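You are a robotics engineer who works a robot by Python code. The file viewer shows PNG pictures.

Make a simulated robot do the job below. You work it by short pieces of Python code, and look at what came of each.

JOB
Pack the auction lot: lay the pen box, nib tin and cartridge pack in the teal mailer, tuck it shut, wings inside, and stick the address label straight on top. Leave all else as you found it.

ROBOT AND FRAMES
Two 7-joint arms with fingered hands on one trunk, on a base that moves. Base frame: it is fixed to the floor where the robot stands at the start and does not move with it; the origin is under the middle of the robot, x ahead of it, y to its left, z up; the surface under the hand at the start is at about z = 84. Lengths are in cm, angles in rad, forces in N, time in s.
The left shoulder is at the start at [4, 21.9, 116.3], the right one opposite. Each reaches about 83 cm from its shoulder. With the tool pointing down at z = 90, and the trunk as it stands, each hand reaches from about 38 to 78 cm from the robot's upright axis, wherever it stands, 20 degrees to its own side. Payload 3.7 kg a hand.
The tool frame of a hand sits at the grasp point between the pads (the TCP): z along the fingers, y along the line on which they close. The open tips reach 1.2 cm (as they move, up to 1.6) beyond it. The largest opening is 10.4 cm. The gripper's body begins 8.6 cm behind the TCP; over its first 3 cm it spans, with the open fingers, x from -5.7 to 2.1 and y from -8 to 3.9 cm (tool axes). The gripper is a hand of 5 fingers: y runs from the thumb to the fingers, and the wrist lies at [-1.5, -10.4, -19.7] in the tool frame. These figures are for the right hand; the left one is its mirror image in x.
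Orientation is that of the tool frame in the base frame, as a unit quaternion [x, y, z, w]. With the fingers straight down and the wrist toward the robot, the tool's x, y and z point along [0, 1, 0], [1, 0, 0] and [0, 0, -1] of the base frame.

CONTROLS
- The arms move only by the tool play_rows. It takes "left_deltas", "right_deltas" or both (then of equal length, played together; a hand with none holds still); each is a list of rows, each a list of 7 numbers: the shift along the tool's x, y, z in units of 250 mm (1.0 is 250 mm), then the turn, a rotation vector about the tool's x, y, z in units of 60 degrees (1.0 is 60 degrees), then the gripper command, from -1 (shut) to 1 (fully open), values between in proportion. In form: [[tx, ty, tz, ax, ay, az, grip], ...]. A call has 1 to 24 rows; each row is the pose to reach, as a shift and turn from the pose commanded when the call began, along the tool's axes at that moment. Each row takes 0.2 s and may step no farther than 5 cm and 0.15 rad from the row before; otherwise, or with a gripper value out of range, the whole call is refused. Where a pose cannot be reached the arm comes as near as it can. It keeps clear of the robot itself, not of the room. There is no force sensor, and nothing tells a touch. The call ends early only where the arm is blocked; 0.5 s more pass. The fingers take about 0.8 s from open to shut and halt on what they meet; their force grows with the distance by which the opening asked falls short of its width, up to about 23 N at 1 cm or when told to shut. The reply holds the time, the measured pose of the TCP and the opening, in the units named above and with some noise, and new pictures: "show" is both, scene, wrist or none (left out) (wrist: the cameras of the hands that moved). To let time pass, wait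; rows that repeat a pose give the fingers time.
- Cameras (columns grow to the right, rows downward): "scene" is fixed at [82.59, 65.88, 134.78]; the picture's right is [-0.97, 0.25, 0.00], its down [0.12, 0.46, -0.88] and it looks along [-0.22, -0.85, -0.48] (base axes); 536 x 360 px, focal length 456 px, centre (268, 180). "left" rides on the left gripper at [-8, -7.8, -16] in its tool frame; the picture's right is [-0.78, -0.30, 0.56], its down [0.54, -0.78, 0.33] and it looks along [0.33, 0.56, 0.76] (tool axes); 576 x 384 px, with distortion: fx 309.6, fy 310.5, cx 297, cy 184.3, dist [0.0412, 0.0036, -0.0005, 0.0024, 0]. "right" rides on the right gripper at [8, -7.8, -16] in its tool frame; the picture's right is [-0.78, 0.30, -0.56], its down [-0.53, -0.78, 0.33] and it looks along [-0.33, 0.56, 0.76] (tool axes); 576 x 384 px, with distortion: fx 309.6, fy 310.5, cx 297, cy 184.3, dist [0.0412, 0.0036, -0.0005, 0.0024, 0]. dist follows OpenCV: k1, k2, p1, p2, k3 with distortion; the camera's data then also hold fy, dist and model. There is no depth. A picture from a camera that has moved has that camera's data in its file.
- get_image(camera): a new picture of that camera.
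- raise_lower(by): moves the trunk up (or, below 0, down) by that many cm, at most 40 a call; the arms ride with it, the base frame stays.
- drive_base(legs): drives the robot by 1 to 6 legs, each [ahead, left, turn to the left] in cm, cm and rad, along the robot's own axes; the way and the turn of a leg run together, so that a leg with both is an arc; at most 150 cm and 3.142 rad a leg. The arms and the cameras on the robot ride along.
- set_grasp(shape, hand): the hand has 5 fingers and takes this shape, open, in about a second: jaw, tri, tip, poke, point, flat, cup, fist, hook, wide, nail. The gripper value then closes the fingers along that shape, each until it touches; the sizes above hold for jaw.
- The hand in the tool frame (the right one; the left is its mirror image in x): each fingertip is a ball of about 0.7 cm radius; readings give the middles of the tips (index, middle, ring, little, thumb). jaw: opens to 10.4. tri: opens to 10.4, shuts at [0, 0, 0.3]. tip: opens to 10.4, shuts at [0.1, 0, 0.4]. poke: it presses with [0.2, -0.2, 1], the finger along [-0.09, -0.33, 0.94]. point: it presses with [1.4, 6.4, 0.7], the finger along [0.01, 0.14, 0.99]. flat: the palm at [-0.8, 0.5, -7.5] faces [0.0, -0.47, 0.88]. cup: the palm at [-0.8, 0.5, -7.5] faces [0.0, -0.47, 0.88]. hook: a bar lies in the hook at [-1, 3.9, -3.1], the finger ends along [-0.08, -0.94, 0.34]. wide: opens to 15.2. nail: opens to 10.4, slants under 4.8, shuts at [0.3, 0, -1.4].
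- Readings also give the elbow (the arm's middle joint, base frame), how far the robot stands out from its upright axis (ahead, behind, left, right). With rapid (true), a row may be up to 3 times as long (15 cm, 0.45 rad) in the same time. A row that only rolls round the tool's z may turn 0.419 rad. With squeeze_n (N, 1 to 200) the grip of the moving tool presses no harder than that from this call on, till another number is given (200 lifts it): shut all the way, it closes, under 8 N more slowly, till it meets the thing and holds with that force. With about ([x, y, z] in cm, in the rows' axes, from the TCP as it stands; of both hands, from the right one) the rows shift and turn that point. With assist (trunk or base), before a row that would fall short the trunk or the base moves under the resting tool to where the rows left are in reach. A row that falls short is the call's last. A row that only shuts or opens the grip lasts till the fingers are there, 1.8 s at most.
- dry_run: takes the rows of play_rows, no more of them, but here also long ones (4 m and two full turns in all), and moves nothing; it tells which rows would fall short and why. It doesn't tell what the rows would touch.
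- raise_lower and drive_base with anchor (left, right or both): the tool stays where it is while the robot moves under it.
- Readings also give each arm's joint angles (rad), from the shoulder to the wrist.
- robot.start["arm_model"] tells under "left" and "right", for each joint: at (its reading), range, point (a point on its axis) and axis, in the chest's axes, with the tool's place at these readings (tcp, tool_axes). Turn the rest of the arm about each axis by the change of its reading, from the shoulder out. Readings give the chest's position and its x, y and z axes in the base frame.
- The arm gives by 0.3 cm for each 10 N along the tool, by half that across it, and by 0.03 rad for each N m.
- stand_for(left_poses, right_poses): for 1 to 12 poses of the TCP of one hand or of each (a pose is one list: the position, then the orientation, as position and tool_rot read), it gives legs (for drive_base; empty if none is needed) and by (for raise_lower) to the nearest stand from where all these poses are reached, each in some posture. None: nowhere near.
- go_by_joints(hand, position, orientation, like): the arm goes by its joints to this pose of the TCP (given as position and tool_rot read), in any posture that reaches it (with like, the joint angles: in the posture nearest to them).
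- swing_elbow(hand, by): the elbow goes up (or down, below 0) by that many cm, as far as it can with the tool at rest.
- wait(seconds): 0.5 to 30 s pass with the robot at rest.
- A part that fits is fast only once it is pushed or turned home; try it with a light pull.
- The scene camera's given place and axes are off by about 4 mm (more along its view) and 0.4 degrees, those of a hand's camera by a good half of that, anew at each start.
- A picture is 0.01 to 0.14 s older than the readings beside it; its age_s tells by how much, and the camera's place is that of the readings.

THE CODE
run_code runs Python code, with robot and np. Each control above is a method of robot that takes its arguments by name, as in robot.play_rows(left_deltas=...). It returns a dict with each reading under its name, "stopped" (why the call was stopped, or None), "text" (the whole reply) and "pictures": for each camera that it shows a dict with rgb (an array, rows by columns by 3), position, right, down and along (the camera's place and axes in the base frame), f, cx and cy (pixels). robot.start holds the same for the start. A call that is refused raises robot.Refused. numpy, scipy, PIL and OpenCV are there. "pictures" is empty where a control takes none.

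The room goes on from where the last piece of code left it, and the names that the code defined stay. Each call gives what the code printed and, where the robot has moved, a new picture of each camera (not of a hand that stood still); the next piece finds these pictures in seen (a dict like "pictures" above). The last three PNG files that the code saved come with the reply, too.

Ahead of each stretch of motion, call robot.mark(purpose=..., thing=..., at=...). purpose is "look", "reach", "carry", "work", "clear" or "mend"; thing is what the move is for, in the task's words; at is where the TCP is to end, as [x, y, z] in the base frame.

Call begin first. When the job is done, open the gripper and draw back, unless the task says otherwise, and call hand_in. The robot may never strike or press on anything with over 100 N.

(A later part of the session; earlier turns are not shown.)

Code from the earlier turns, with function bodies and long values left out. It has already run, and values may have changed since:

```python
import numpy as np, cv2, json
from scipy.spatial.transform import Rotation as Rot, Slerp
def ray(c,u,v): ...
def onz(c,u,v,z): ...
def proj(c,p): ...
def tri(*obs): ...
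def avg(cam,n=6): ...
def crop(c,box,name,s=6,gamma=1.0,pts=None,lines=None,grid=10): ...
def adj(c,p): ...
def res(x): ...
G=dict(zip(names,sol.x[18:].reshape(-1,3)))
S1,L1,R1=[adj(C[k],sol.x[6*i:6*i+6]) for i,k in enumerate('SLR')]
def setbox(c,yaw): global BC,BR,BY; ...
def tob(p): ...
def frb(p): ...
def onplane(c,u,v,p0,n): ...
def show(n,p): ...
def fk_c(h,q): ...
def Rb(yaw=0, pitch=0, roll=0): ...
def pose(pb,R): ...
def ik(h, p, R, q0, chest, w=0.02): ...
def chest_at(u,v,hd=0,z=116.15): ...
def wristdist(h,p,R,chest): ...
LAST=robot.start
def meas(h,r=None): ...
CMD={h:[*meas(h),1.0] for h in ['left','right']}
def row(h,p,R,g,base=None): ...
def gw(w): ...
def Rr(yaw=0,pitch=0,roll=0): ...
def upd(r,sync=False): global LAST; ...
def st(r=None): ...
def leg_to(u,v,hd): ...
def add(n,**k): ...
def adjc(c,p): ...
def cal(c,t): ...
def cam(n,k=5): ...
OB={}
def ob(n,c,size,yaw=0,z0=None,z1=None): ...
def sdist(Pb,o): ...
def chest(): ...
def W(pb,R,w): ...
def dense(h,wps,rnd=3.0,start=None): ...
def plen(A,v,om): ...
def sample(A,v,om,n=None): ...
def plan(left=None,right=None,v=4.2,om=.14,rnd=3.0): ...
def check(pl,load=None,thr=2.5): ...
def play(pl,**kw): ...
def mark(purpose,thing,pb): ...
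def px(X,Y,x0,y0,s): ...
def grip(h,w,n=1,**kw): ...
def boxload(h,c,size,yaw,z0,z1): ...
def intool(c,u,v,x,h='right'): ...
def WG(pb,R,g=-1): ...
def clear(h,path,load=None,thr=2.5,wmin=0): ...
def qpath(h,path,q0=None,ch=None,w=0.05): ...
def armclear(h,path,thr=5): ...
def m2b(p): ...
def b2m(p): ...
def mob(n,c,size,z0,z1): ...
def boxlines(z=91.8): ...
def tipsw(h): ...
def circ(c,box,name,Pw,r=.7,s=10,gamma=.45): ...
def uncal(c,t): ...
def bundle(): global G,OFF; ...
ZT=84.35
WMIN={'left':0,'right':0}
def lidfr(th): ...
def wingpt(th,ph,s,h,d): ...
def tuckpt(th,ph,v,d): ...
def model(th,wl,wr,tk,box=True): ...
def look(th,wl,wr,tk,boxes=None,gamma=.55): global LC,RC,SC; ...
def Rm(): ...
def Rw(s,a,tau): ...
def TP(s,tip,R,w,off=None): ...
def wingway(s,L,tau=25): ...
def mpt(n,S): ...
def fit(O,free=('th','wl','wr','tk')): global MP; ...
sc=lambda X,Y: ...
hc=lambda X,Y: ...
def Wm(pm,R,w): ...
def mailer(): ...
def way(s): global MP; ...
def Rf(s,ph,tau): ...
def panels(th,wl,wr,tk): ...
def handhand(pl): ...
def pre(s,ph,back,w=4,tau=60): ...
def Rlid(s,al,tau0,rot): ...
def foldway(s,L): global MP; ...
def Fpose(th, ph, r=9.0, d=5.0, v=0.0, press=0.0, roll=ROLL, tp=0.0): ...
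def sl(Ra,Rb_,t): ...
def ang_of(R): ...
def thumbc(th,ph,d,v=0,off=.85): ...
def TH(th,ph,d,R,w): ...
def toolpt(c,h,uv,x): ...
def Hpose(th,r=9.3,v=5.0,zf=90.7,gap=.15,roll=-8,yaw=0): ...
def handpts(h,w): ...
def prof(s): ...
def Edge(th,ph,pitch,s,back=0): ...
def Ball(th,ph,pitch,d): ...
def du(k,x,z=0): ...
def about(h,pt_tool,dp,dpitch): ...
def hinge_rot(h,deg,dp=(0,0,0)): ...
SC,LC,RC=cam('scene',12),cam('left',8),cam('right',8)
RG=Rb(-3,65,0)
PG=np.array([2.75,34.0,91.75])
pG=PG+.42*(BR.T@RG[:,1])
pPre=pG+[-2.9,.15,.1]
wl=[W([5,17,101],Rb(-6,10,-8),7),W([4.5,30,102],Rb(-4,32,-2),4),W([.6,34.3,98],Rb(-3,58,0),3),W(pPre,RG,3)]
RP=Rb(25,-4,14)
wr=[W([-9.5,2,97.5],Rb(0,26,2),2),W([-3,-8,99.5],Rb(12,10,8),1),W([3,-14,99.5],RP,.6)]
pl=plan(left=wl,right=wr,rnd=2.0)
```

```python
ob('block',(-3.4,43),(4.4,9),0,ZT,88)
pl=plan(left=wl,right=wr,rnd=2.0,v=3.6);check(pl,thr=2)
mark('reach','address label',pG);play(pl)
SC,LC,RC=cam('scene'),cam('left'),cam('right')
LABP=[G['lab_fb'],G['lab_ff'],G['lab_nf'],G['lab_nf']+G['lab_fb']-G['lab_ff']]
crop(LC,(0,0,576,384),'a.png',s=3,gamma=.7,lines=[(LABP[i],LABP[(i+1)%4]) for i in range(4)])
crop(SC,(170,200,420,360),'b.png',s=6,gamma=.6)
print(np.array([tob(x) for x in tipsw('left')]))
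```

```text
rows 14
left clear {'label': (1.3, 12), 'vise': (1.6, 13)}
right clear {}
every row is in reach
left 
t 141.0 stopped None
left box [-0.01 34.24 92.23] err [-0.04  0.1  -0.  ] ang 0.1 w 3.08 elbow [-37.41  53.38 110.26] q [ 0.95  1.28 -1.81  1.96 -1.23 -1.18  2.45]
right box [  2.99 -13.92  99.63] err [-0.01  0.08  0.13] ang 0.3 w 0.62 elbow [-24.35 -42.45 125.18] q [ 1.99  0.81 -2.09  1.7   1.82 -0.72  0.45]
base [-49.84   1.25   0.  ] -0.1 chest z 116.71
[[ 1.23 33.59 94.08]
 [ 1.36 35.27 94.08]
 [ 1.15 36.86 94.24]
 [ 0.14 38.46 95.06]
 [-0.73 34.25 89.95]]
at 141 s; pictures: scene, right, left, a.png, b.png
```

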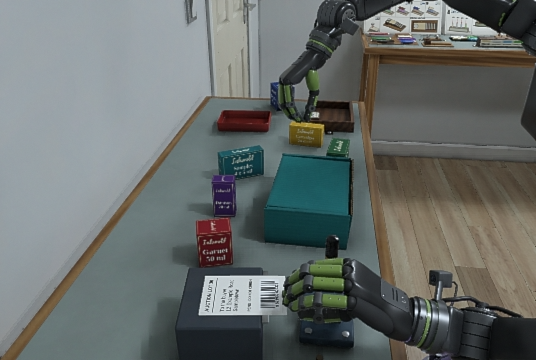

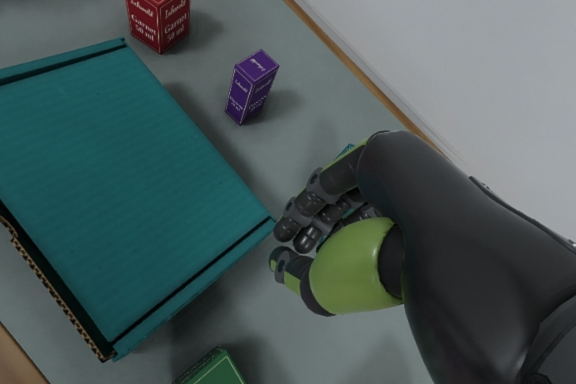

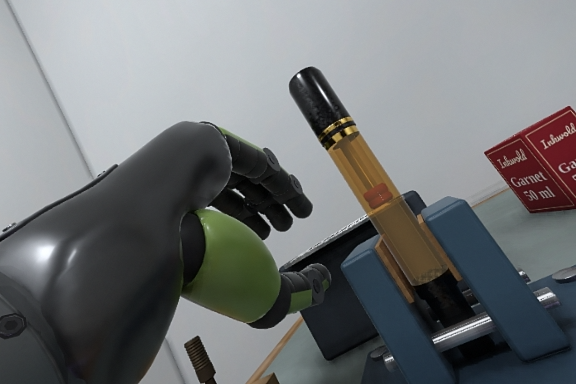

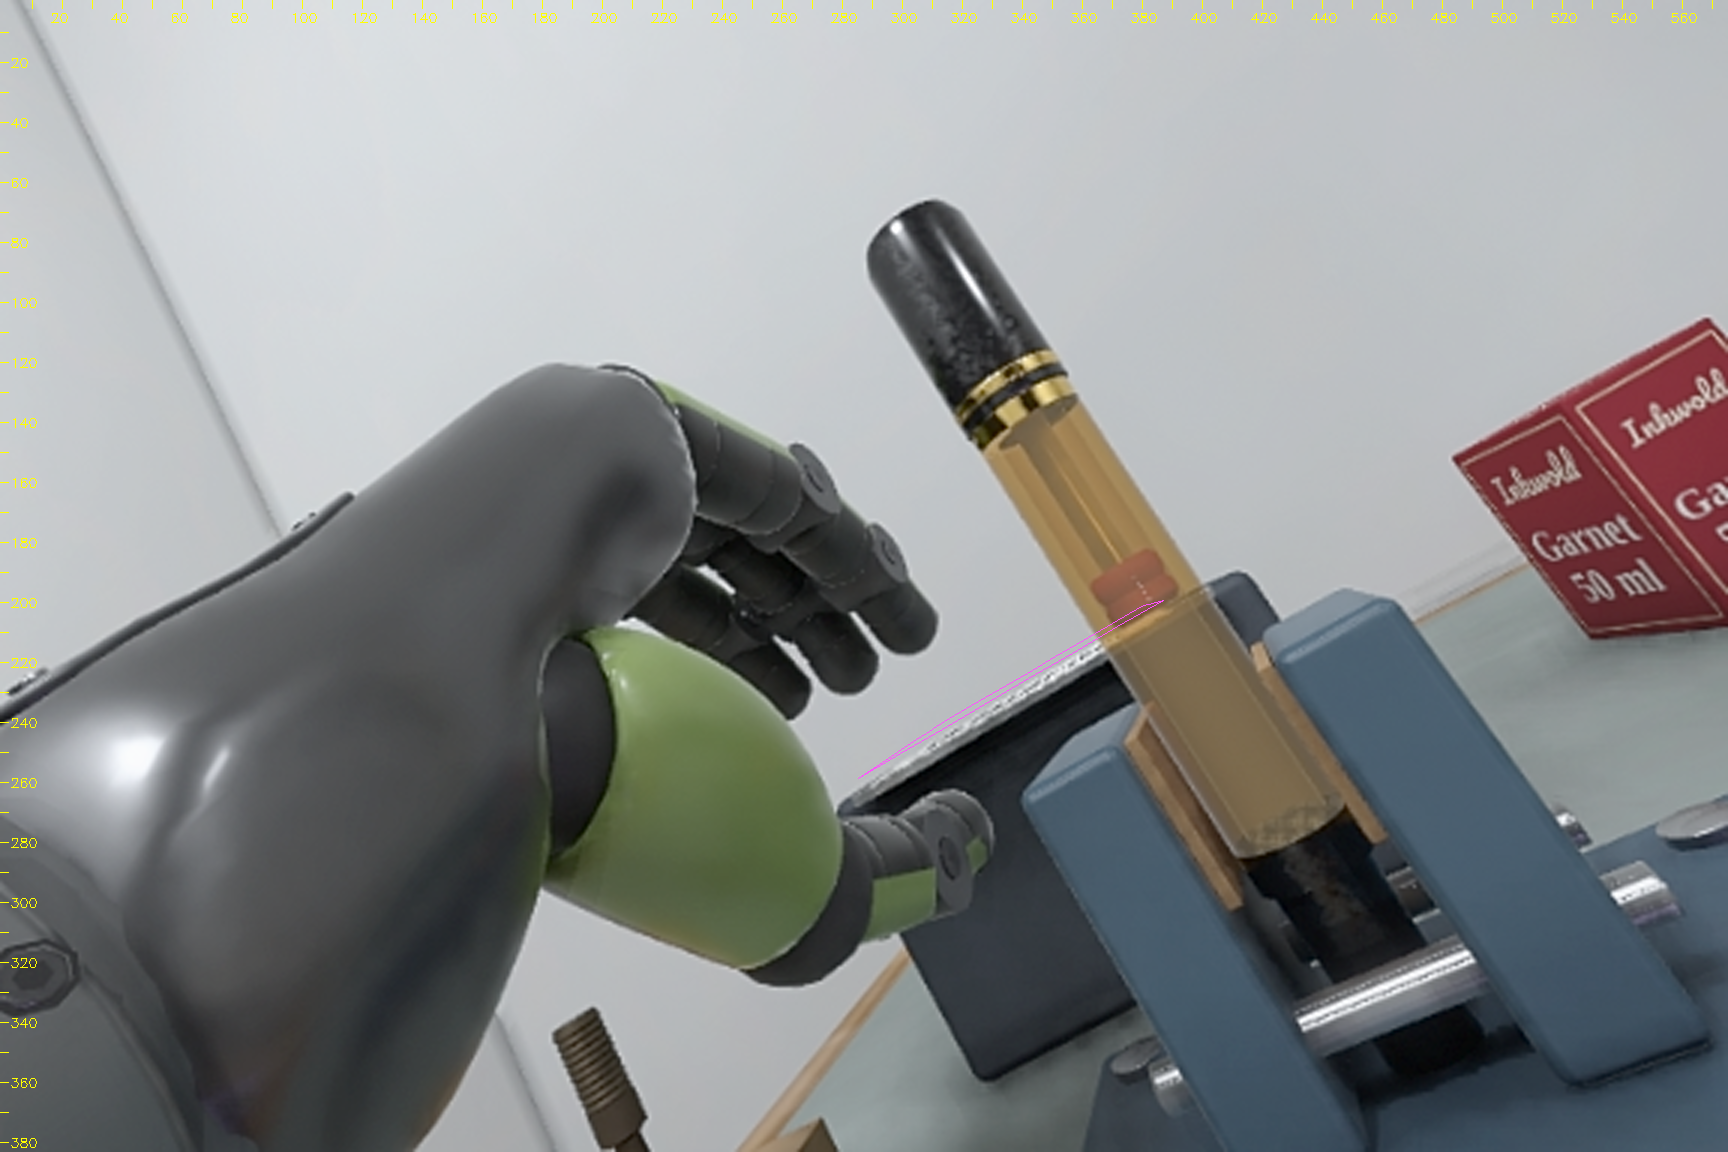

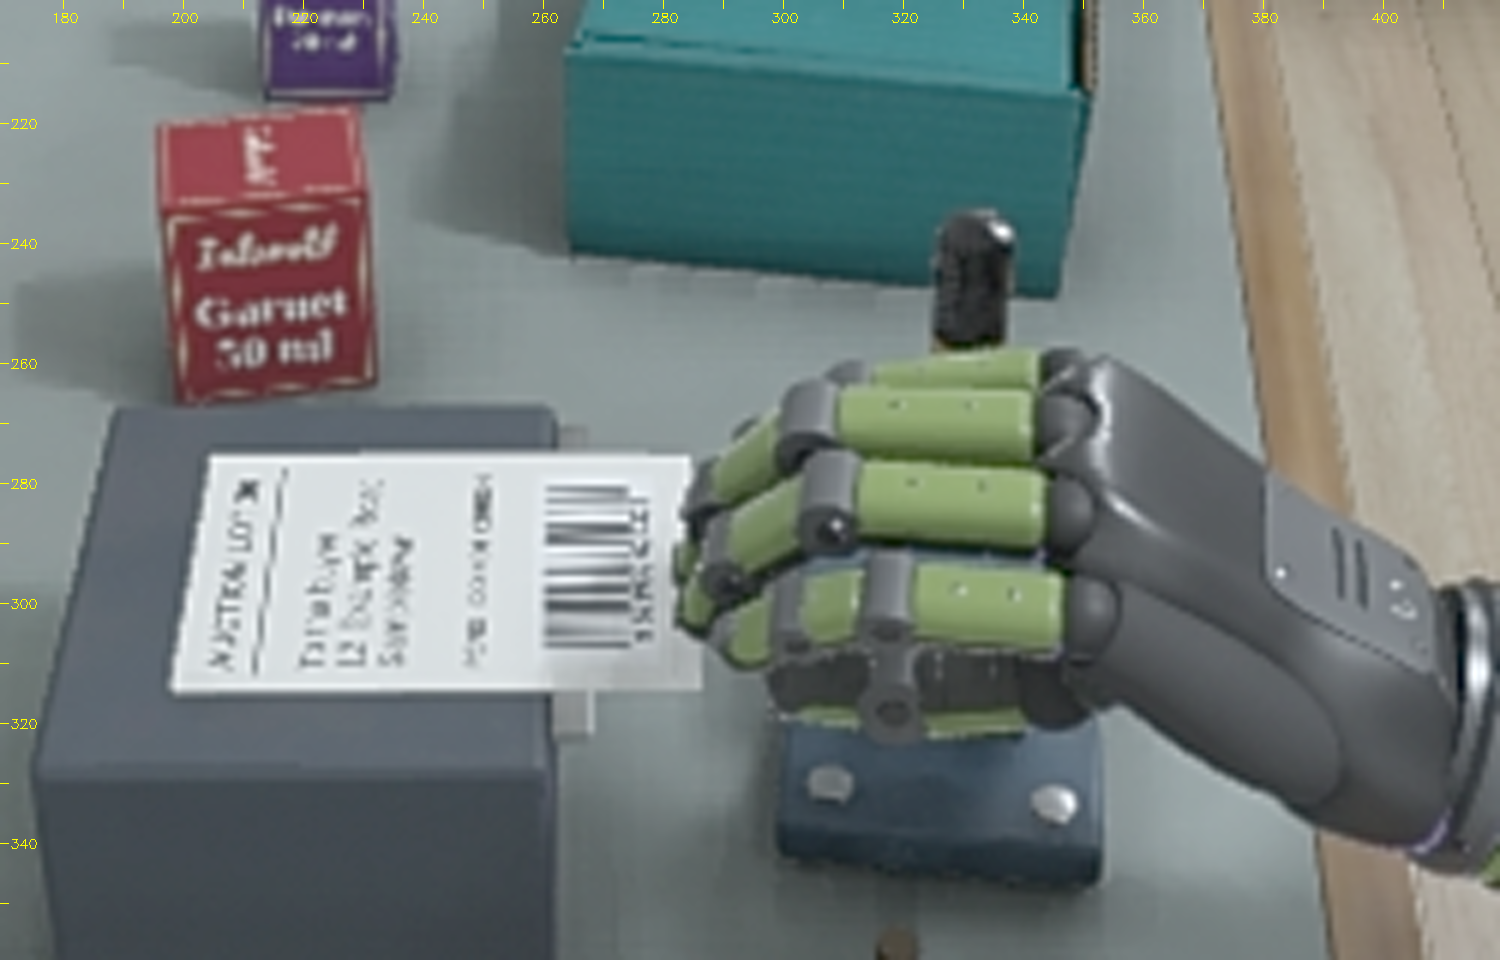

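```python
PG=np.array([2.55,33.75,91.5]);pG=PG+.42*(BR.T@RG[:,1])
mark('reach','address label',pG)
play(plan(left=[W(pG,RG,3)],v=1.6))
grip('left',0,squeeze_n=10)
print(np.array([tob(x) for x in tipsw('left')]));print(np.array(LAST['left_fingertips']))
SC,LC=cam('scene'),cam('left')
crop(LC,(150,100,480,330),'a.png',s=5,gamma=.7,lines=[(LABP[i],LABP[(i+1)%4]) for i in range(4)])
crop(SC,(170,200,420,360),'b.png',s=6,gamma=.6,pts=LABP)
```

```text
t 142.1 stopped None
left box [ 2.78 33.71 92.07] err [ 0.05 -0.03  0.19] ang 0.1 w 3.1 elbow [-36.01  52.45 109.37] q [ 0.97  1.22 -1.78  1.88 -1.2  -1.14  2.45]
right box [  2.98 -13.87  99.61] err [-0.02  0.13  0.11] ang 0.3 w 0.62 elbow [-24.26 -42.35 125.37] q [ 1.99  0.81 -2.09  1.7   1.82 -0.72  0.45]
base [-49.84   1.24   0.  ] -0.1 chest z 116.71
t 143.8 stopped None
left box [ 2.79 33.71 92.02] err [ 0.06 -0.03  0.14] ang 0.2 w 0.03 elbow [-36.01  52.45 109.37] q [ 0.97  1.22 -1.78  1.88 -1.2  -1.14  2.45]
right box [  3.   -13.9   99.61] err [-0.    0.1   0.11] ang 0.3 w 0.62 elbow [-24.26 -42.35 125.37] q [ 1.99  0.81 -2.09  1.7   1.82 -0.72  0.45]
base [-49.84   1.24   0.  ] -0.1 chest z 116.71
[[ 3.32 33.04 92.19]
 [ 3.3  34.72 92.38]
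 [ 3.1  36.5  92.19]
 [ 2.03 37.98 92.74]
 [ 2.67 33.76 90.94]]
[[-0.64  0.39  0.44]
 [ 1.04  0.52  0.26]
 [ 2.8   0.22  0.08]
 [ 4.23  0.24 -1.18]
 [ 0.04 -1.03  0.34]]
at 144 s; pictures: scene, left, a.png, b.png
```

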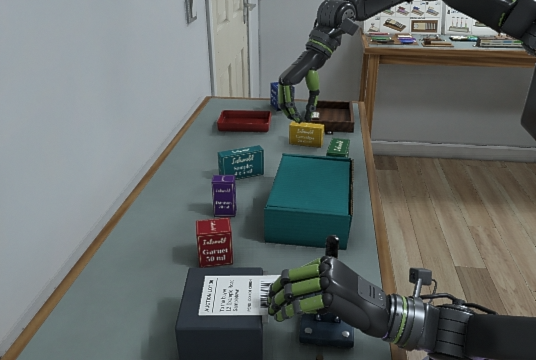

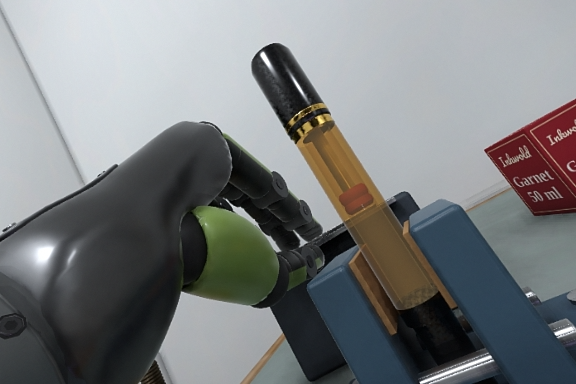

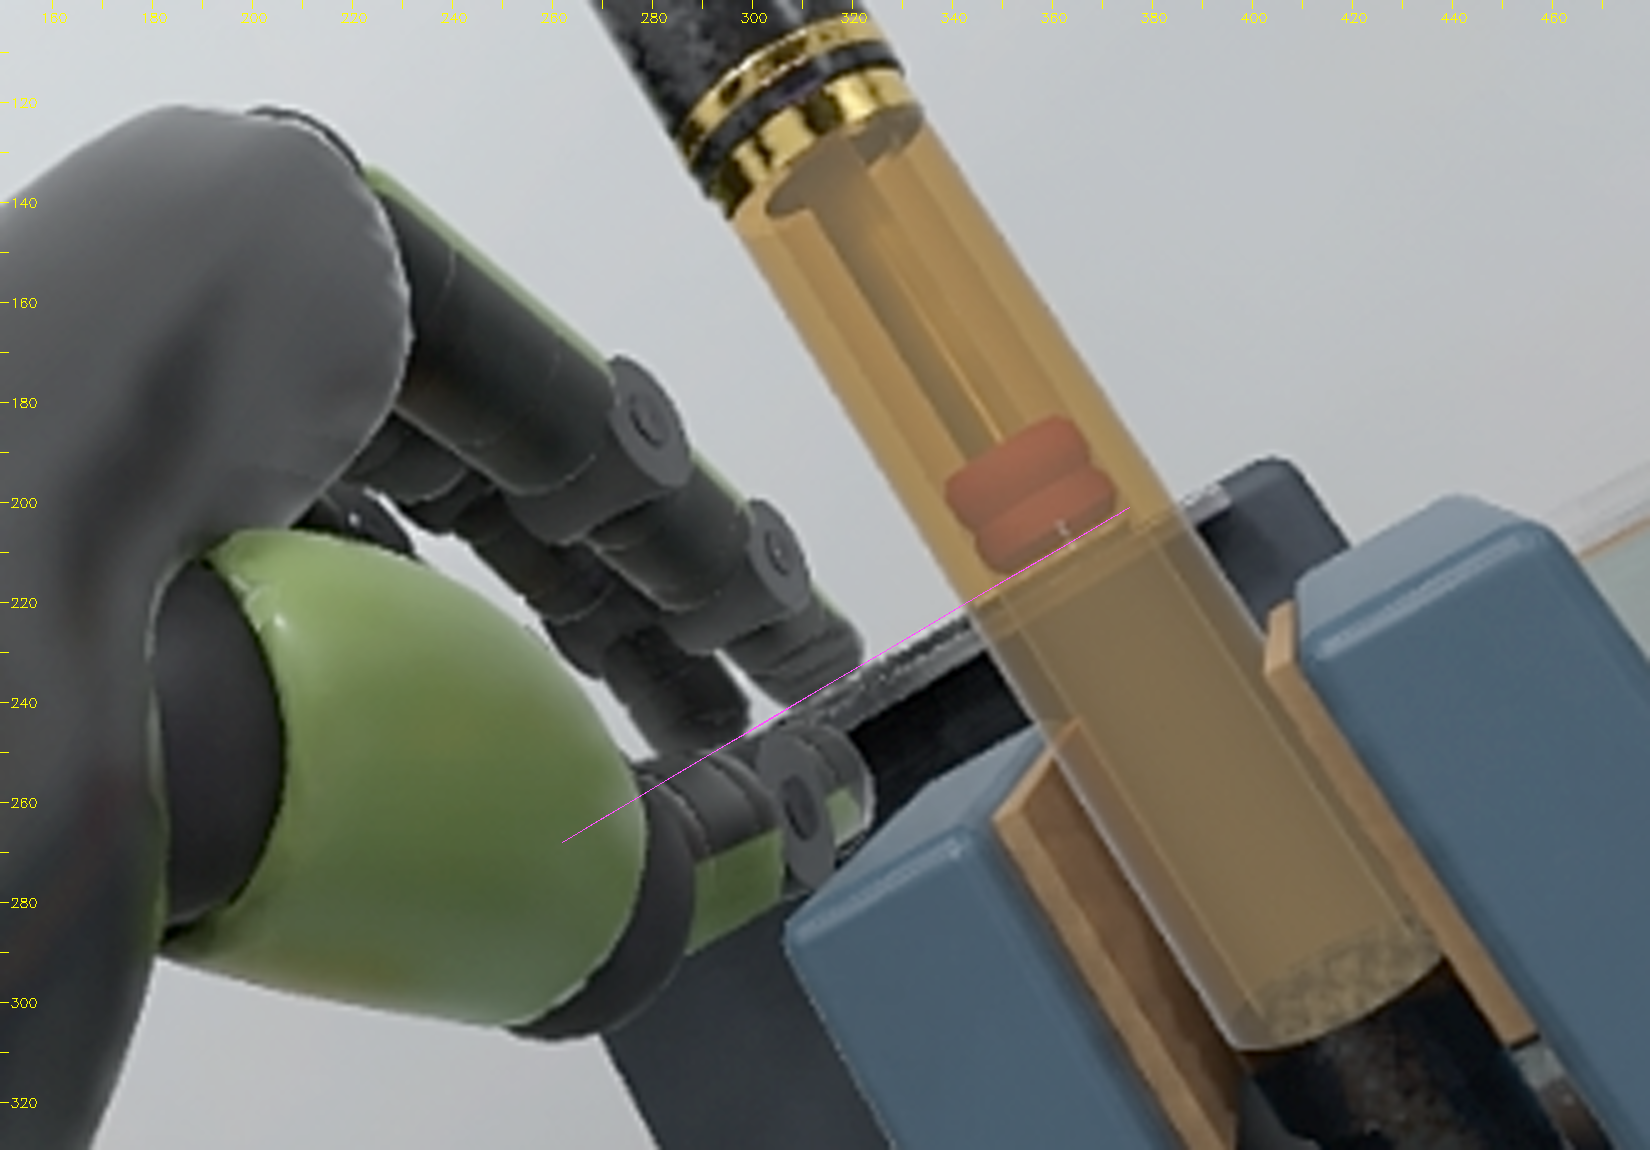

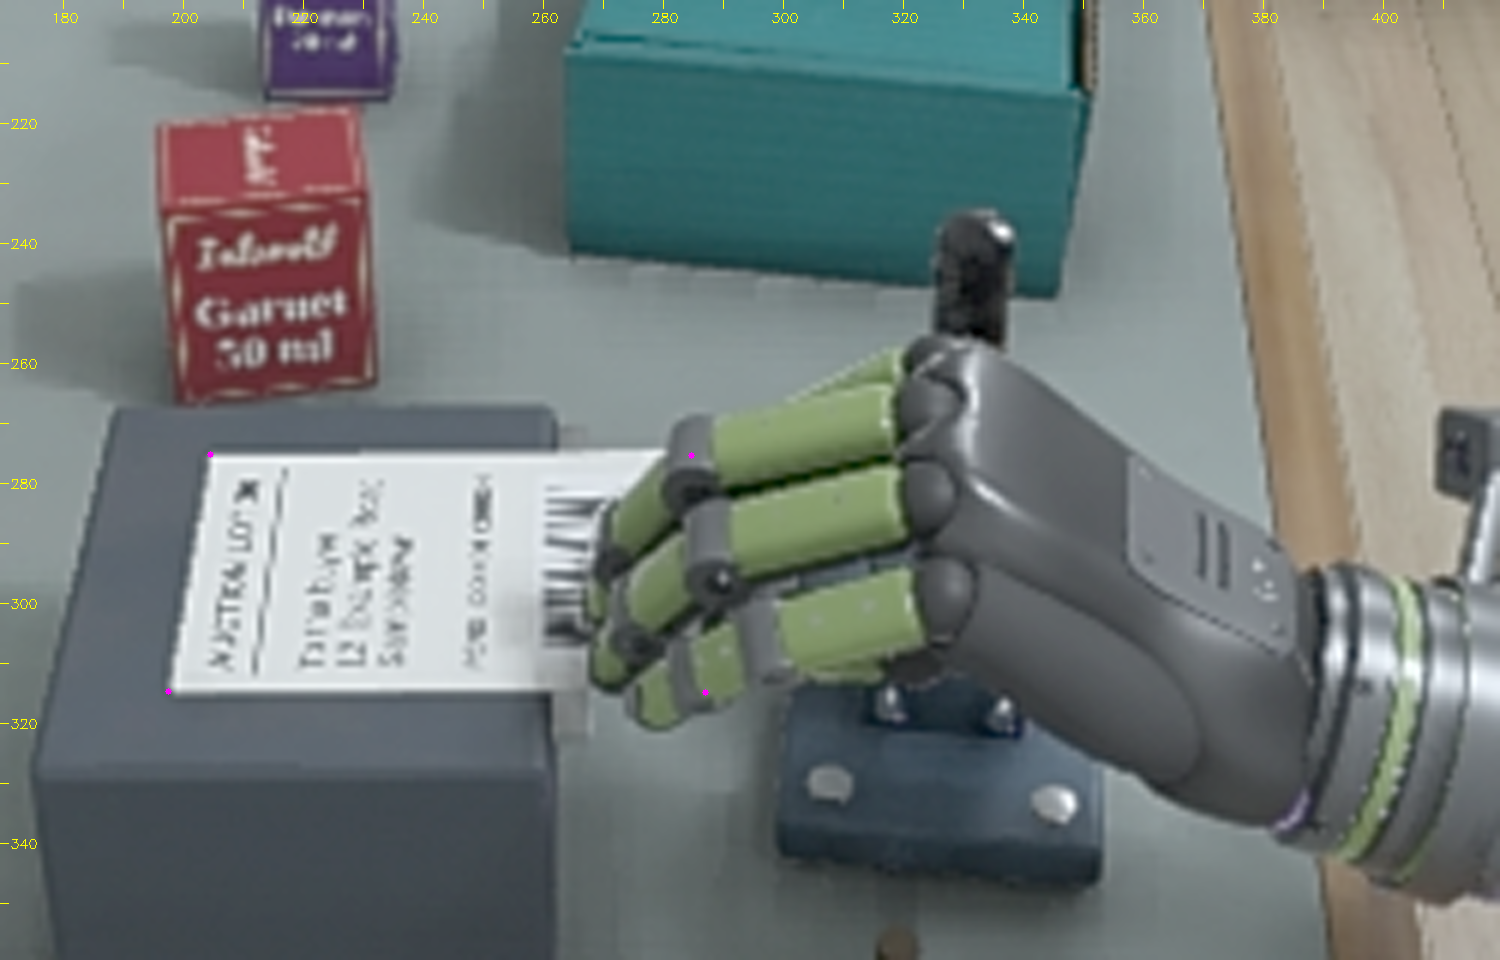

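```python
WMIN['left']=0
wl=[WG(pG+[-.4,0,1.2],Rb(-3,66,0)),WG(pG+[-1.0,0,6.5],Rb(-3,72,0))]
pl=plan(left=wl,v=1.6,rnd=.8);check(pl,thr=2)
mark('carry','address label',pG+[-1.0,0,6.5]);play(pl)
SC,LC,RC=cam('scene'),cam('left'),cam('right')
crop(LC,(150,100,480,330),'a.png',s=5,gamma=.7)
crop(SC,(170,180,420,360),'b.png',s=6,gamma=.6,pts=LABP)
print(np.array(LAST['left_fingertips']))
```

```text
rows 7
left clear {'disp': (1.4, 0), 'vise': (1.7, 0), 'label': (-0.7, 0), 'bar': (0.7, 0)}
every row is in reach
left 
t 145.9 stopped None
left box [ 1.67 33.78 98.29] err [-0.06  0.04 -0.09] ang 0.3 w 0.02 elbow [-37.88  53.29 111.01] q [ 0.99  1.3  -1.72  2.   -1.24 -1.18  2.42]
right box [  2.98 -13.88  99.61] err [-0.02  0.12  0.11] ang 0.3 w 0.62 elbow [-24.26 -42.35 125.37] q [ 1.99  0.81 -2.09  1.7   1.82 -0.72  0.45]
base [-49.84   1.25   0.  ] -0.1 chest z 116.71
[[-0.59  0.18  0.41]
 [ 1.14  0.21  0.24]
 [ 2.8  -0.11  0.01]
 [ 4.23  0.24 -1.18]
 [ 0.1  -0.58  0.27]]
at 146 s; pictures: scene, left, a.png, b.png
```

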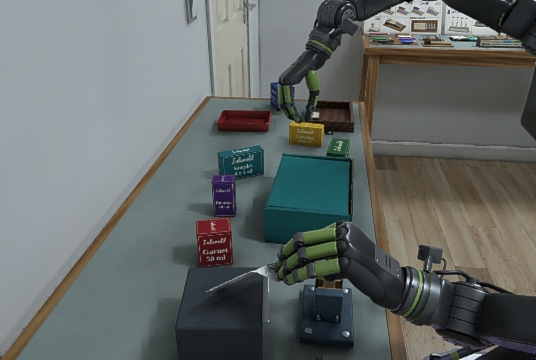

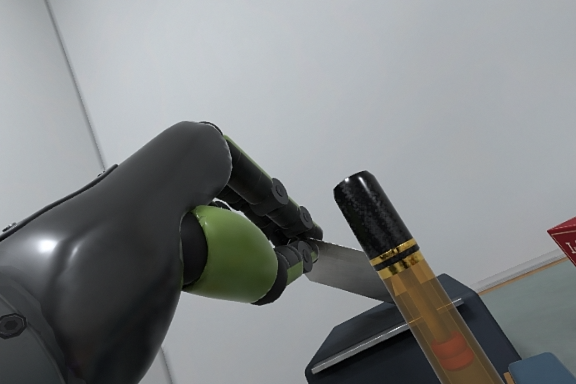

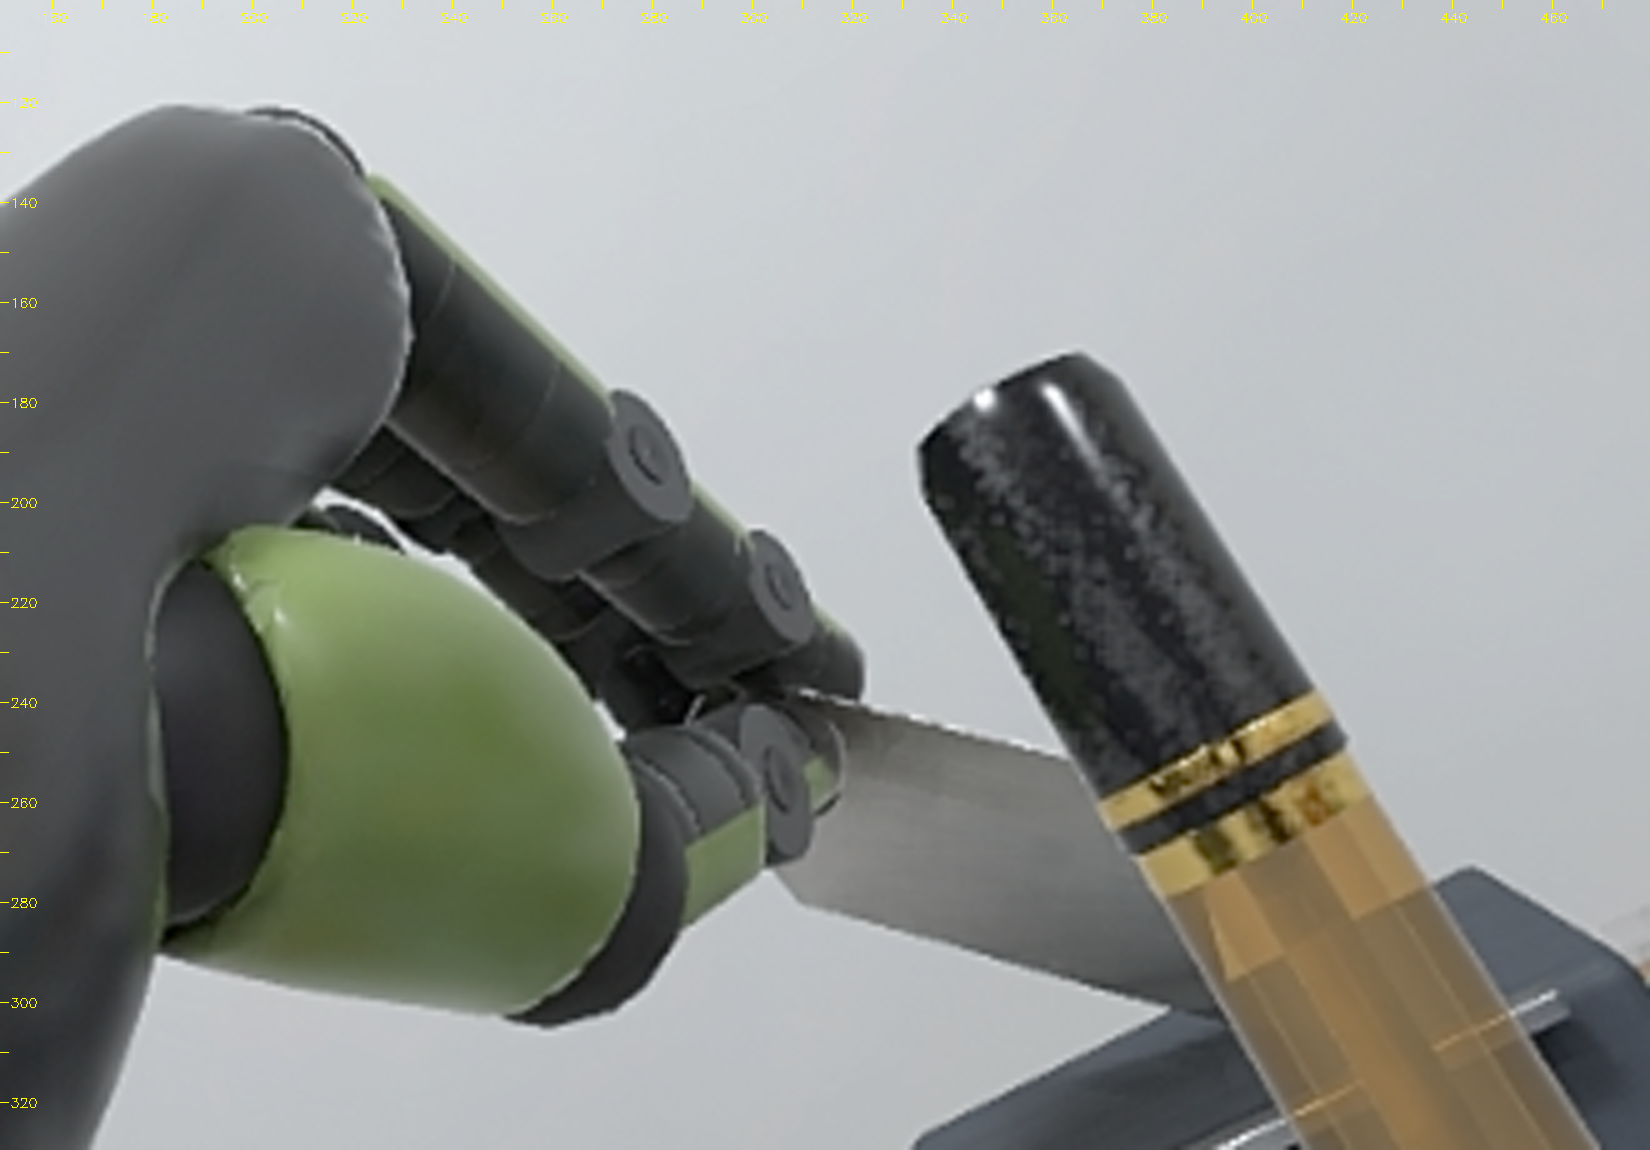

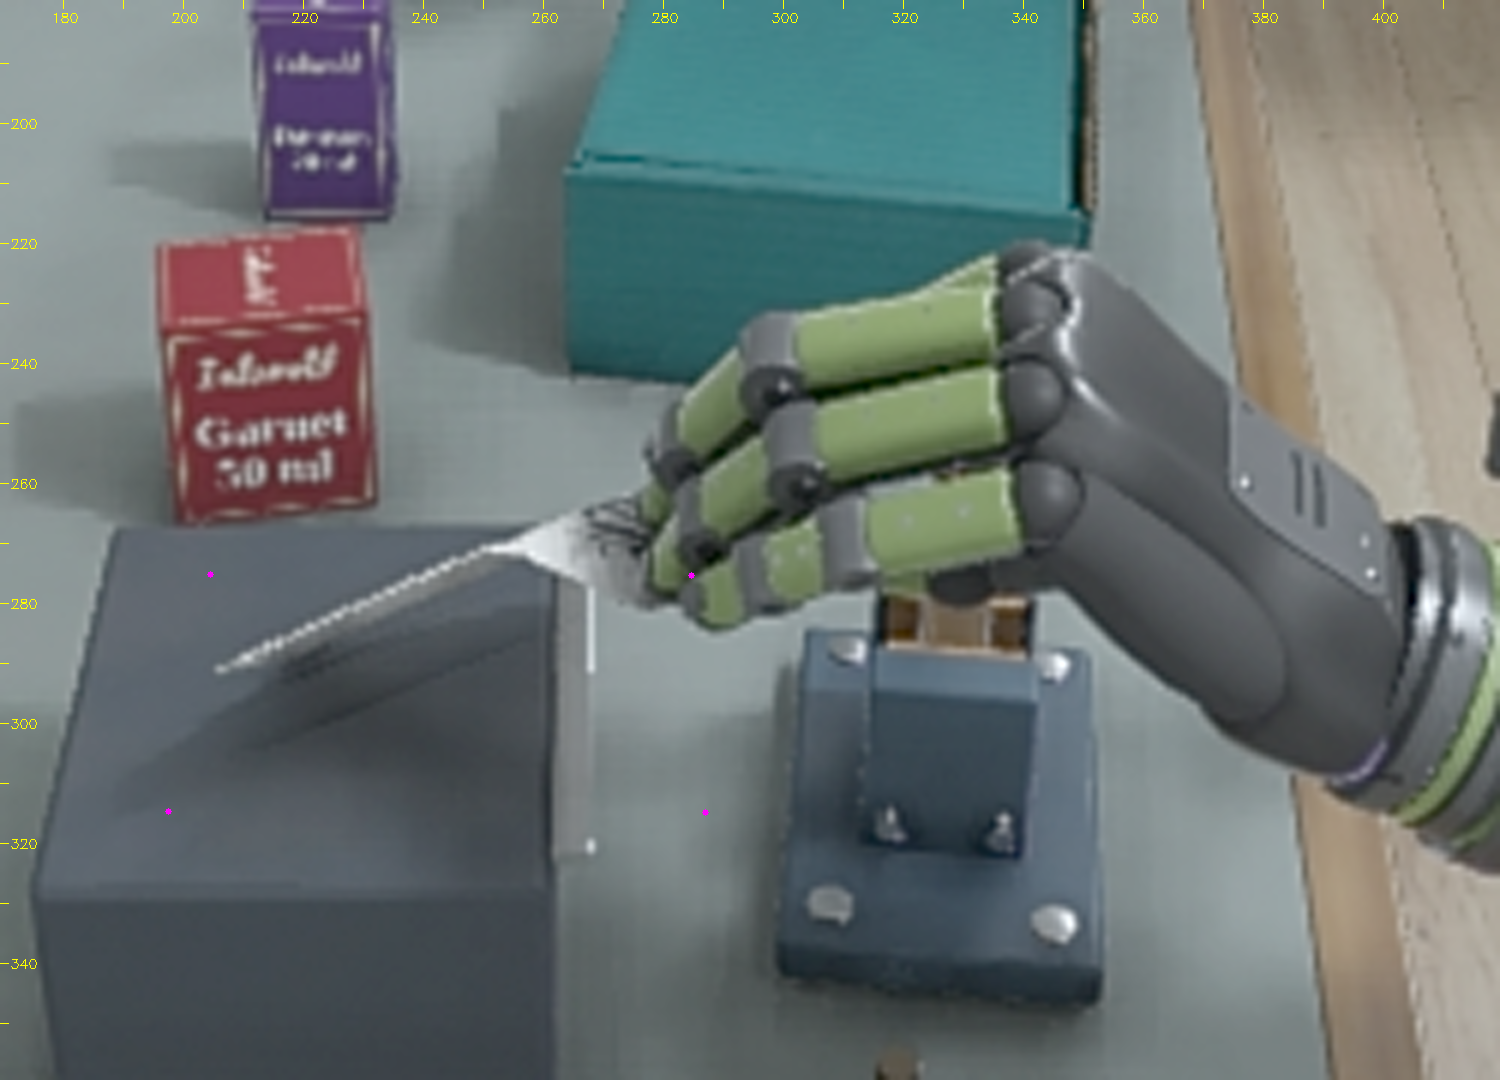

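```python
def tri2(obs):
    A=np.zeros((3,3));b=np.zeros(3);rs=[]
    for c,uv in obs:
        o,d=ray(c,*uv);d=d/np.linalg.norm(d);M=np.eye(3)-np.outer(d,d);A+=M;b+=M@o;rs.append((o,M))
    p=np.linalg.solve(A,b);return p,[round(float(np.linalg.norm(M@(p-o))),2) for o,M in rs]
p,e=tri2([(SC,(205.5,291)),(LC,(309.5,279.5))]);print(tob(p),e)
pm,Rm_=meas('left');print(Rm_.T@(p-pm))
# far edge: point at 7.6 from the corner in the plane of the left camera's lower edge and the scene's edge-on plane
o,d=ray(LC,392,302)
for t in np.arange(26,34,1.):
    q=o+d/np.linalg.norm(d)*t;print(t,tob(q),round(np.linalg.norm(q-p),1),proj(SC,[q])[0].round())
crop(SC,(195,250,295,310),'a.png',s=16,gamma=.6)
crop(RC,(0,0,576,384),'b.png',s=2,gamma=.7)
```

```text
[10.96 38.41 96.36] [0.18, 0.18]
[5.1  0.96 9.2 ]
26.0 [ 8.94 32.39 92.02] 7.7 [233. 288.]
27.0 [ 9.9  32.61 91.88] 7.4 [226. 289.]
28.0 [10.87 32.84 91.74] 7.2 [219. 290.]
29.0 [11.83 33.07 91.6 ] 7.2 [212. 291.]
30.0 [12.8  33.29 91.46] 7.3 [205. 293.]
31.0 [13.76 33.52 91.32] 7.6 [198. 294.]
32.0 [14.72 33.75 91.18] 7.9 [190. 295.]
33.0 [15.69 33.97 91.03] 8.4 [183. 296.]
at 146 s; pictures: a.png, b.png
```

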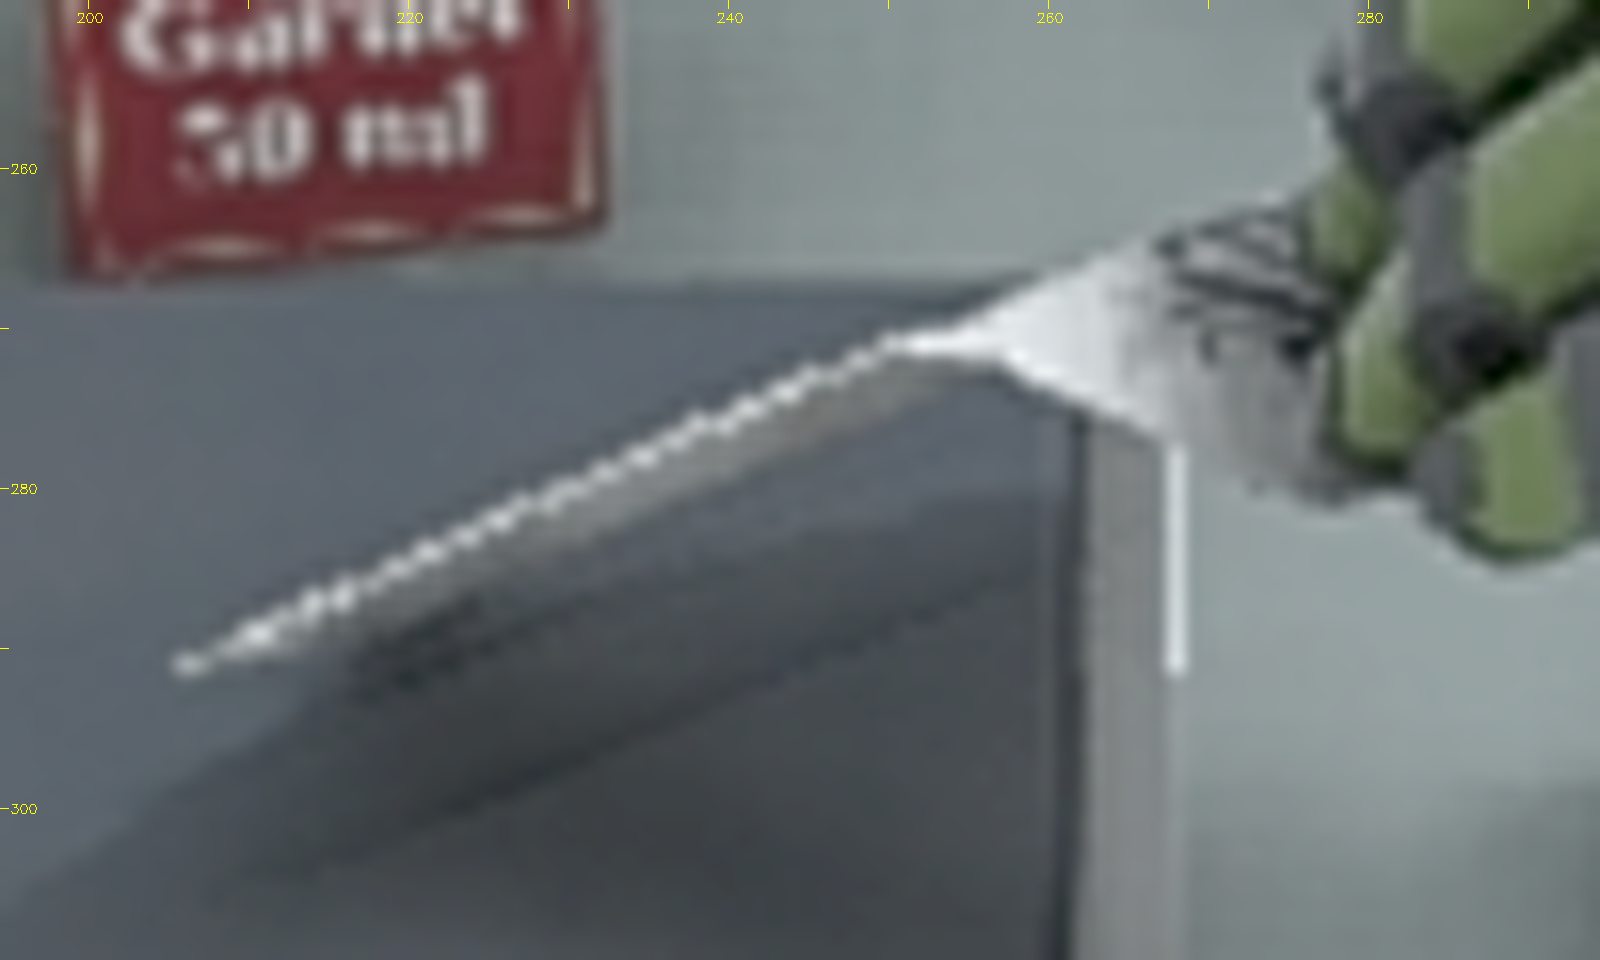

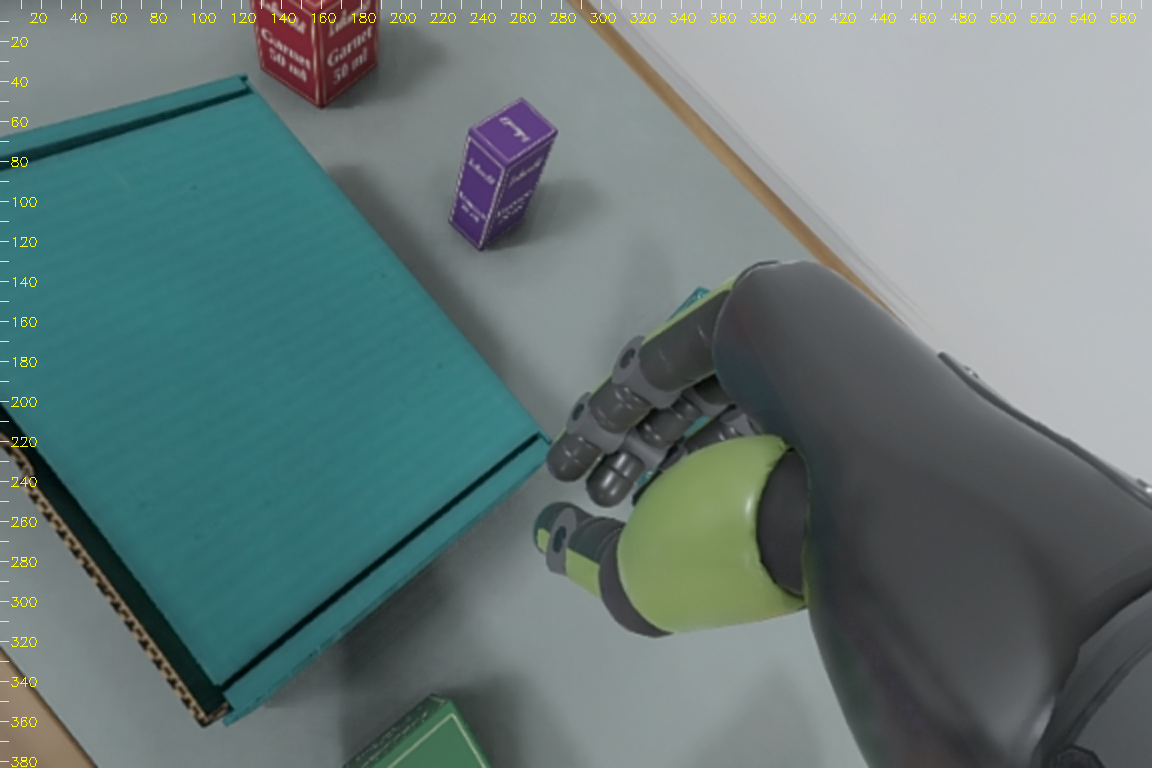

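```python
OB.pop('label',None)
wl=[WG([1.3,33.5,104.8],Rb(-4,72,0)),WG([-1,20,105.5],Rb(-8,72,0)),WG([-4.3,1.0,103.3],Rb(-13,72,0))]
LOAD=np.array([[5.1,1,9.2,.3],[-1,-3.2,11,.3],[0,-9,4,.3],[-5,-1,-1,.3]])
pl=plan(left=wl,v=3.6,rnd=2.0);check(pl,load={'left':LOAD},thr=3);handhand({'left':pl['left'],'right':[CMD['right']]*len(pl['left'])});armclear('left',pl['left'])
print(qpath('left',pl['left'])[[0,4,8,-1]].round(2))
for Rt in [Rb(-13,72,0),BR@Rot.from_euler('x',-25,degrees=True).as_matrix()@BR.T@Rb(-13,72,0)]:
    pl3=plan(left=wl+[WG([-4.3,1,95],Rt)]);print(qpath('left',pl3['left'])[-1].round(2));check(pl3)
```

```text
rows 13
left clear {'load-disp': (1.7, 0), 'load-bar': (1.3, 0), 'load-sideL': (2.6, 8), 'load-lid': (1.4, 12)}
every row is in reach
left 
hand-hand (np.float64(13.9), 12)
left arm {} ikerr 0.0 elbow end [-21.97  36.53 100.68] q [ 0.99  0.49 -1.69  2.2  -0.97 -1.52  1.59]
[[  1.02   1.33  -1.7    2.04  -1.21  -1.14   2.4    0.    35.44 -38.27  53.82 111.53]
 [  1.09   1.24  -1.66   2.29  -1.01  -1.18   2.07   0.    29.05 -35.35  52.78 110.82]
 [  1.04   0.82  -1.68   2.31  -0.96  -1.41   1.74   0.    28.29 -26.39  45.38 104.83]
 [  0.99   0.49  -1.69   2.2   -0.97  -1.52   1.59   0.    31.38 -21.97  36.53 100.68]]
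[  0.88   0.47  -1.79   1.99  -1.15  -1.51   1.78   0.    36.61 -23.92  35.97  97.71]
rows 13
left clear {'front': (0.5, 12), 'lid': (0.5, 12)}
every row is in reach
left 
[  0.77   0.4   -1.72   1.88  -1.25  -1.62   2.19   0.    39.27 -25.43  33.88  94.95]
rows 14
left clear {'front': (0.5, 13), 'lid': (0.5, 13)}
every row is in reach
left
at 146 s; pictures: scene
```

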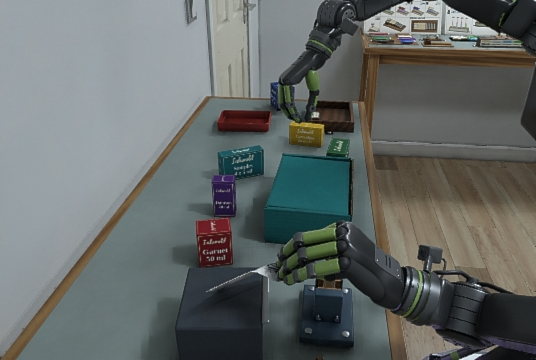

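```python
mark('carry','address label',[-4.3,1.0,103.3]);play(pl)
SC,LC,RC=cam('scene',8),cam('left'),cam('right')
crop(SC,(240,100,400,250),'a.png',s=8,gamma=.65)
crop(LC,(200,130,530,384),'b.png',s=5,gamma=.7)
crop(RC,(0,0,330,384),'c.png',s=3,gamma=.7)
```

```text
t 149.6 stopped None
left box [ -4.38   0.99 103.36] err [-0.08 -0.01  0.06] ang 0.2 w 0.02 elbow [-21.43  36.41 101.6 ] q [ 1.04  0.48 -1.73  2.21 -0.95 -1.56  1.6 ]
right box [  3.05 -14.03  99.51] err [ 0.05 -0.03  0.01] ang 0.3 w 0.62 elbow [-24.45 -42.21 125.16] q [ 2.    0.81 -2.09  1.7   1.82 -0.72  0.45]
base [-49.84   1.24   0.  ] -0.1 chest z 116.51
at 150 s; pictures: scene, left, a.png, b.png, c.png
```

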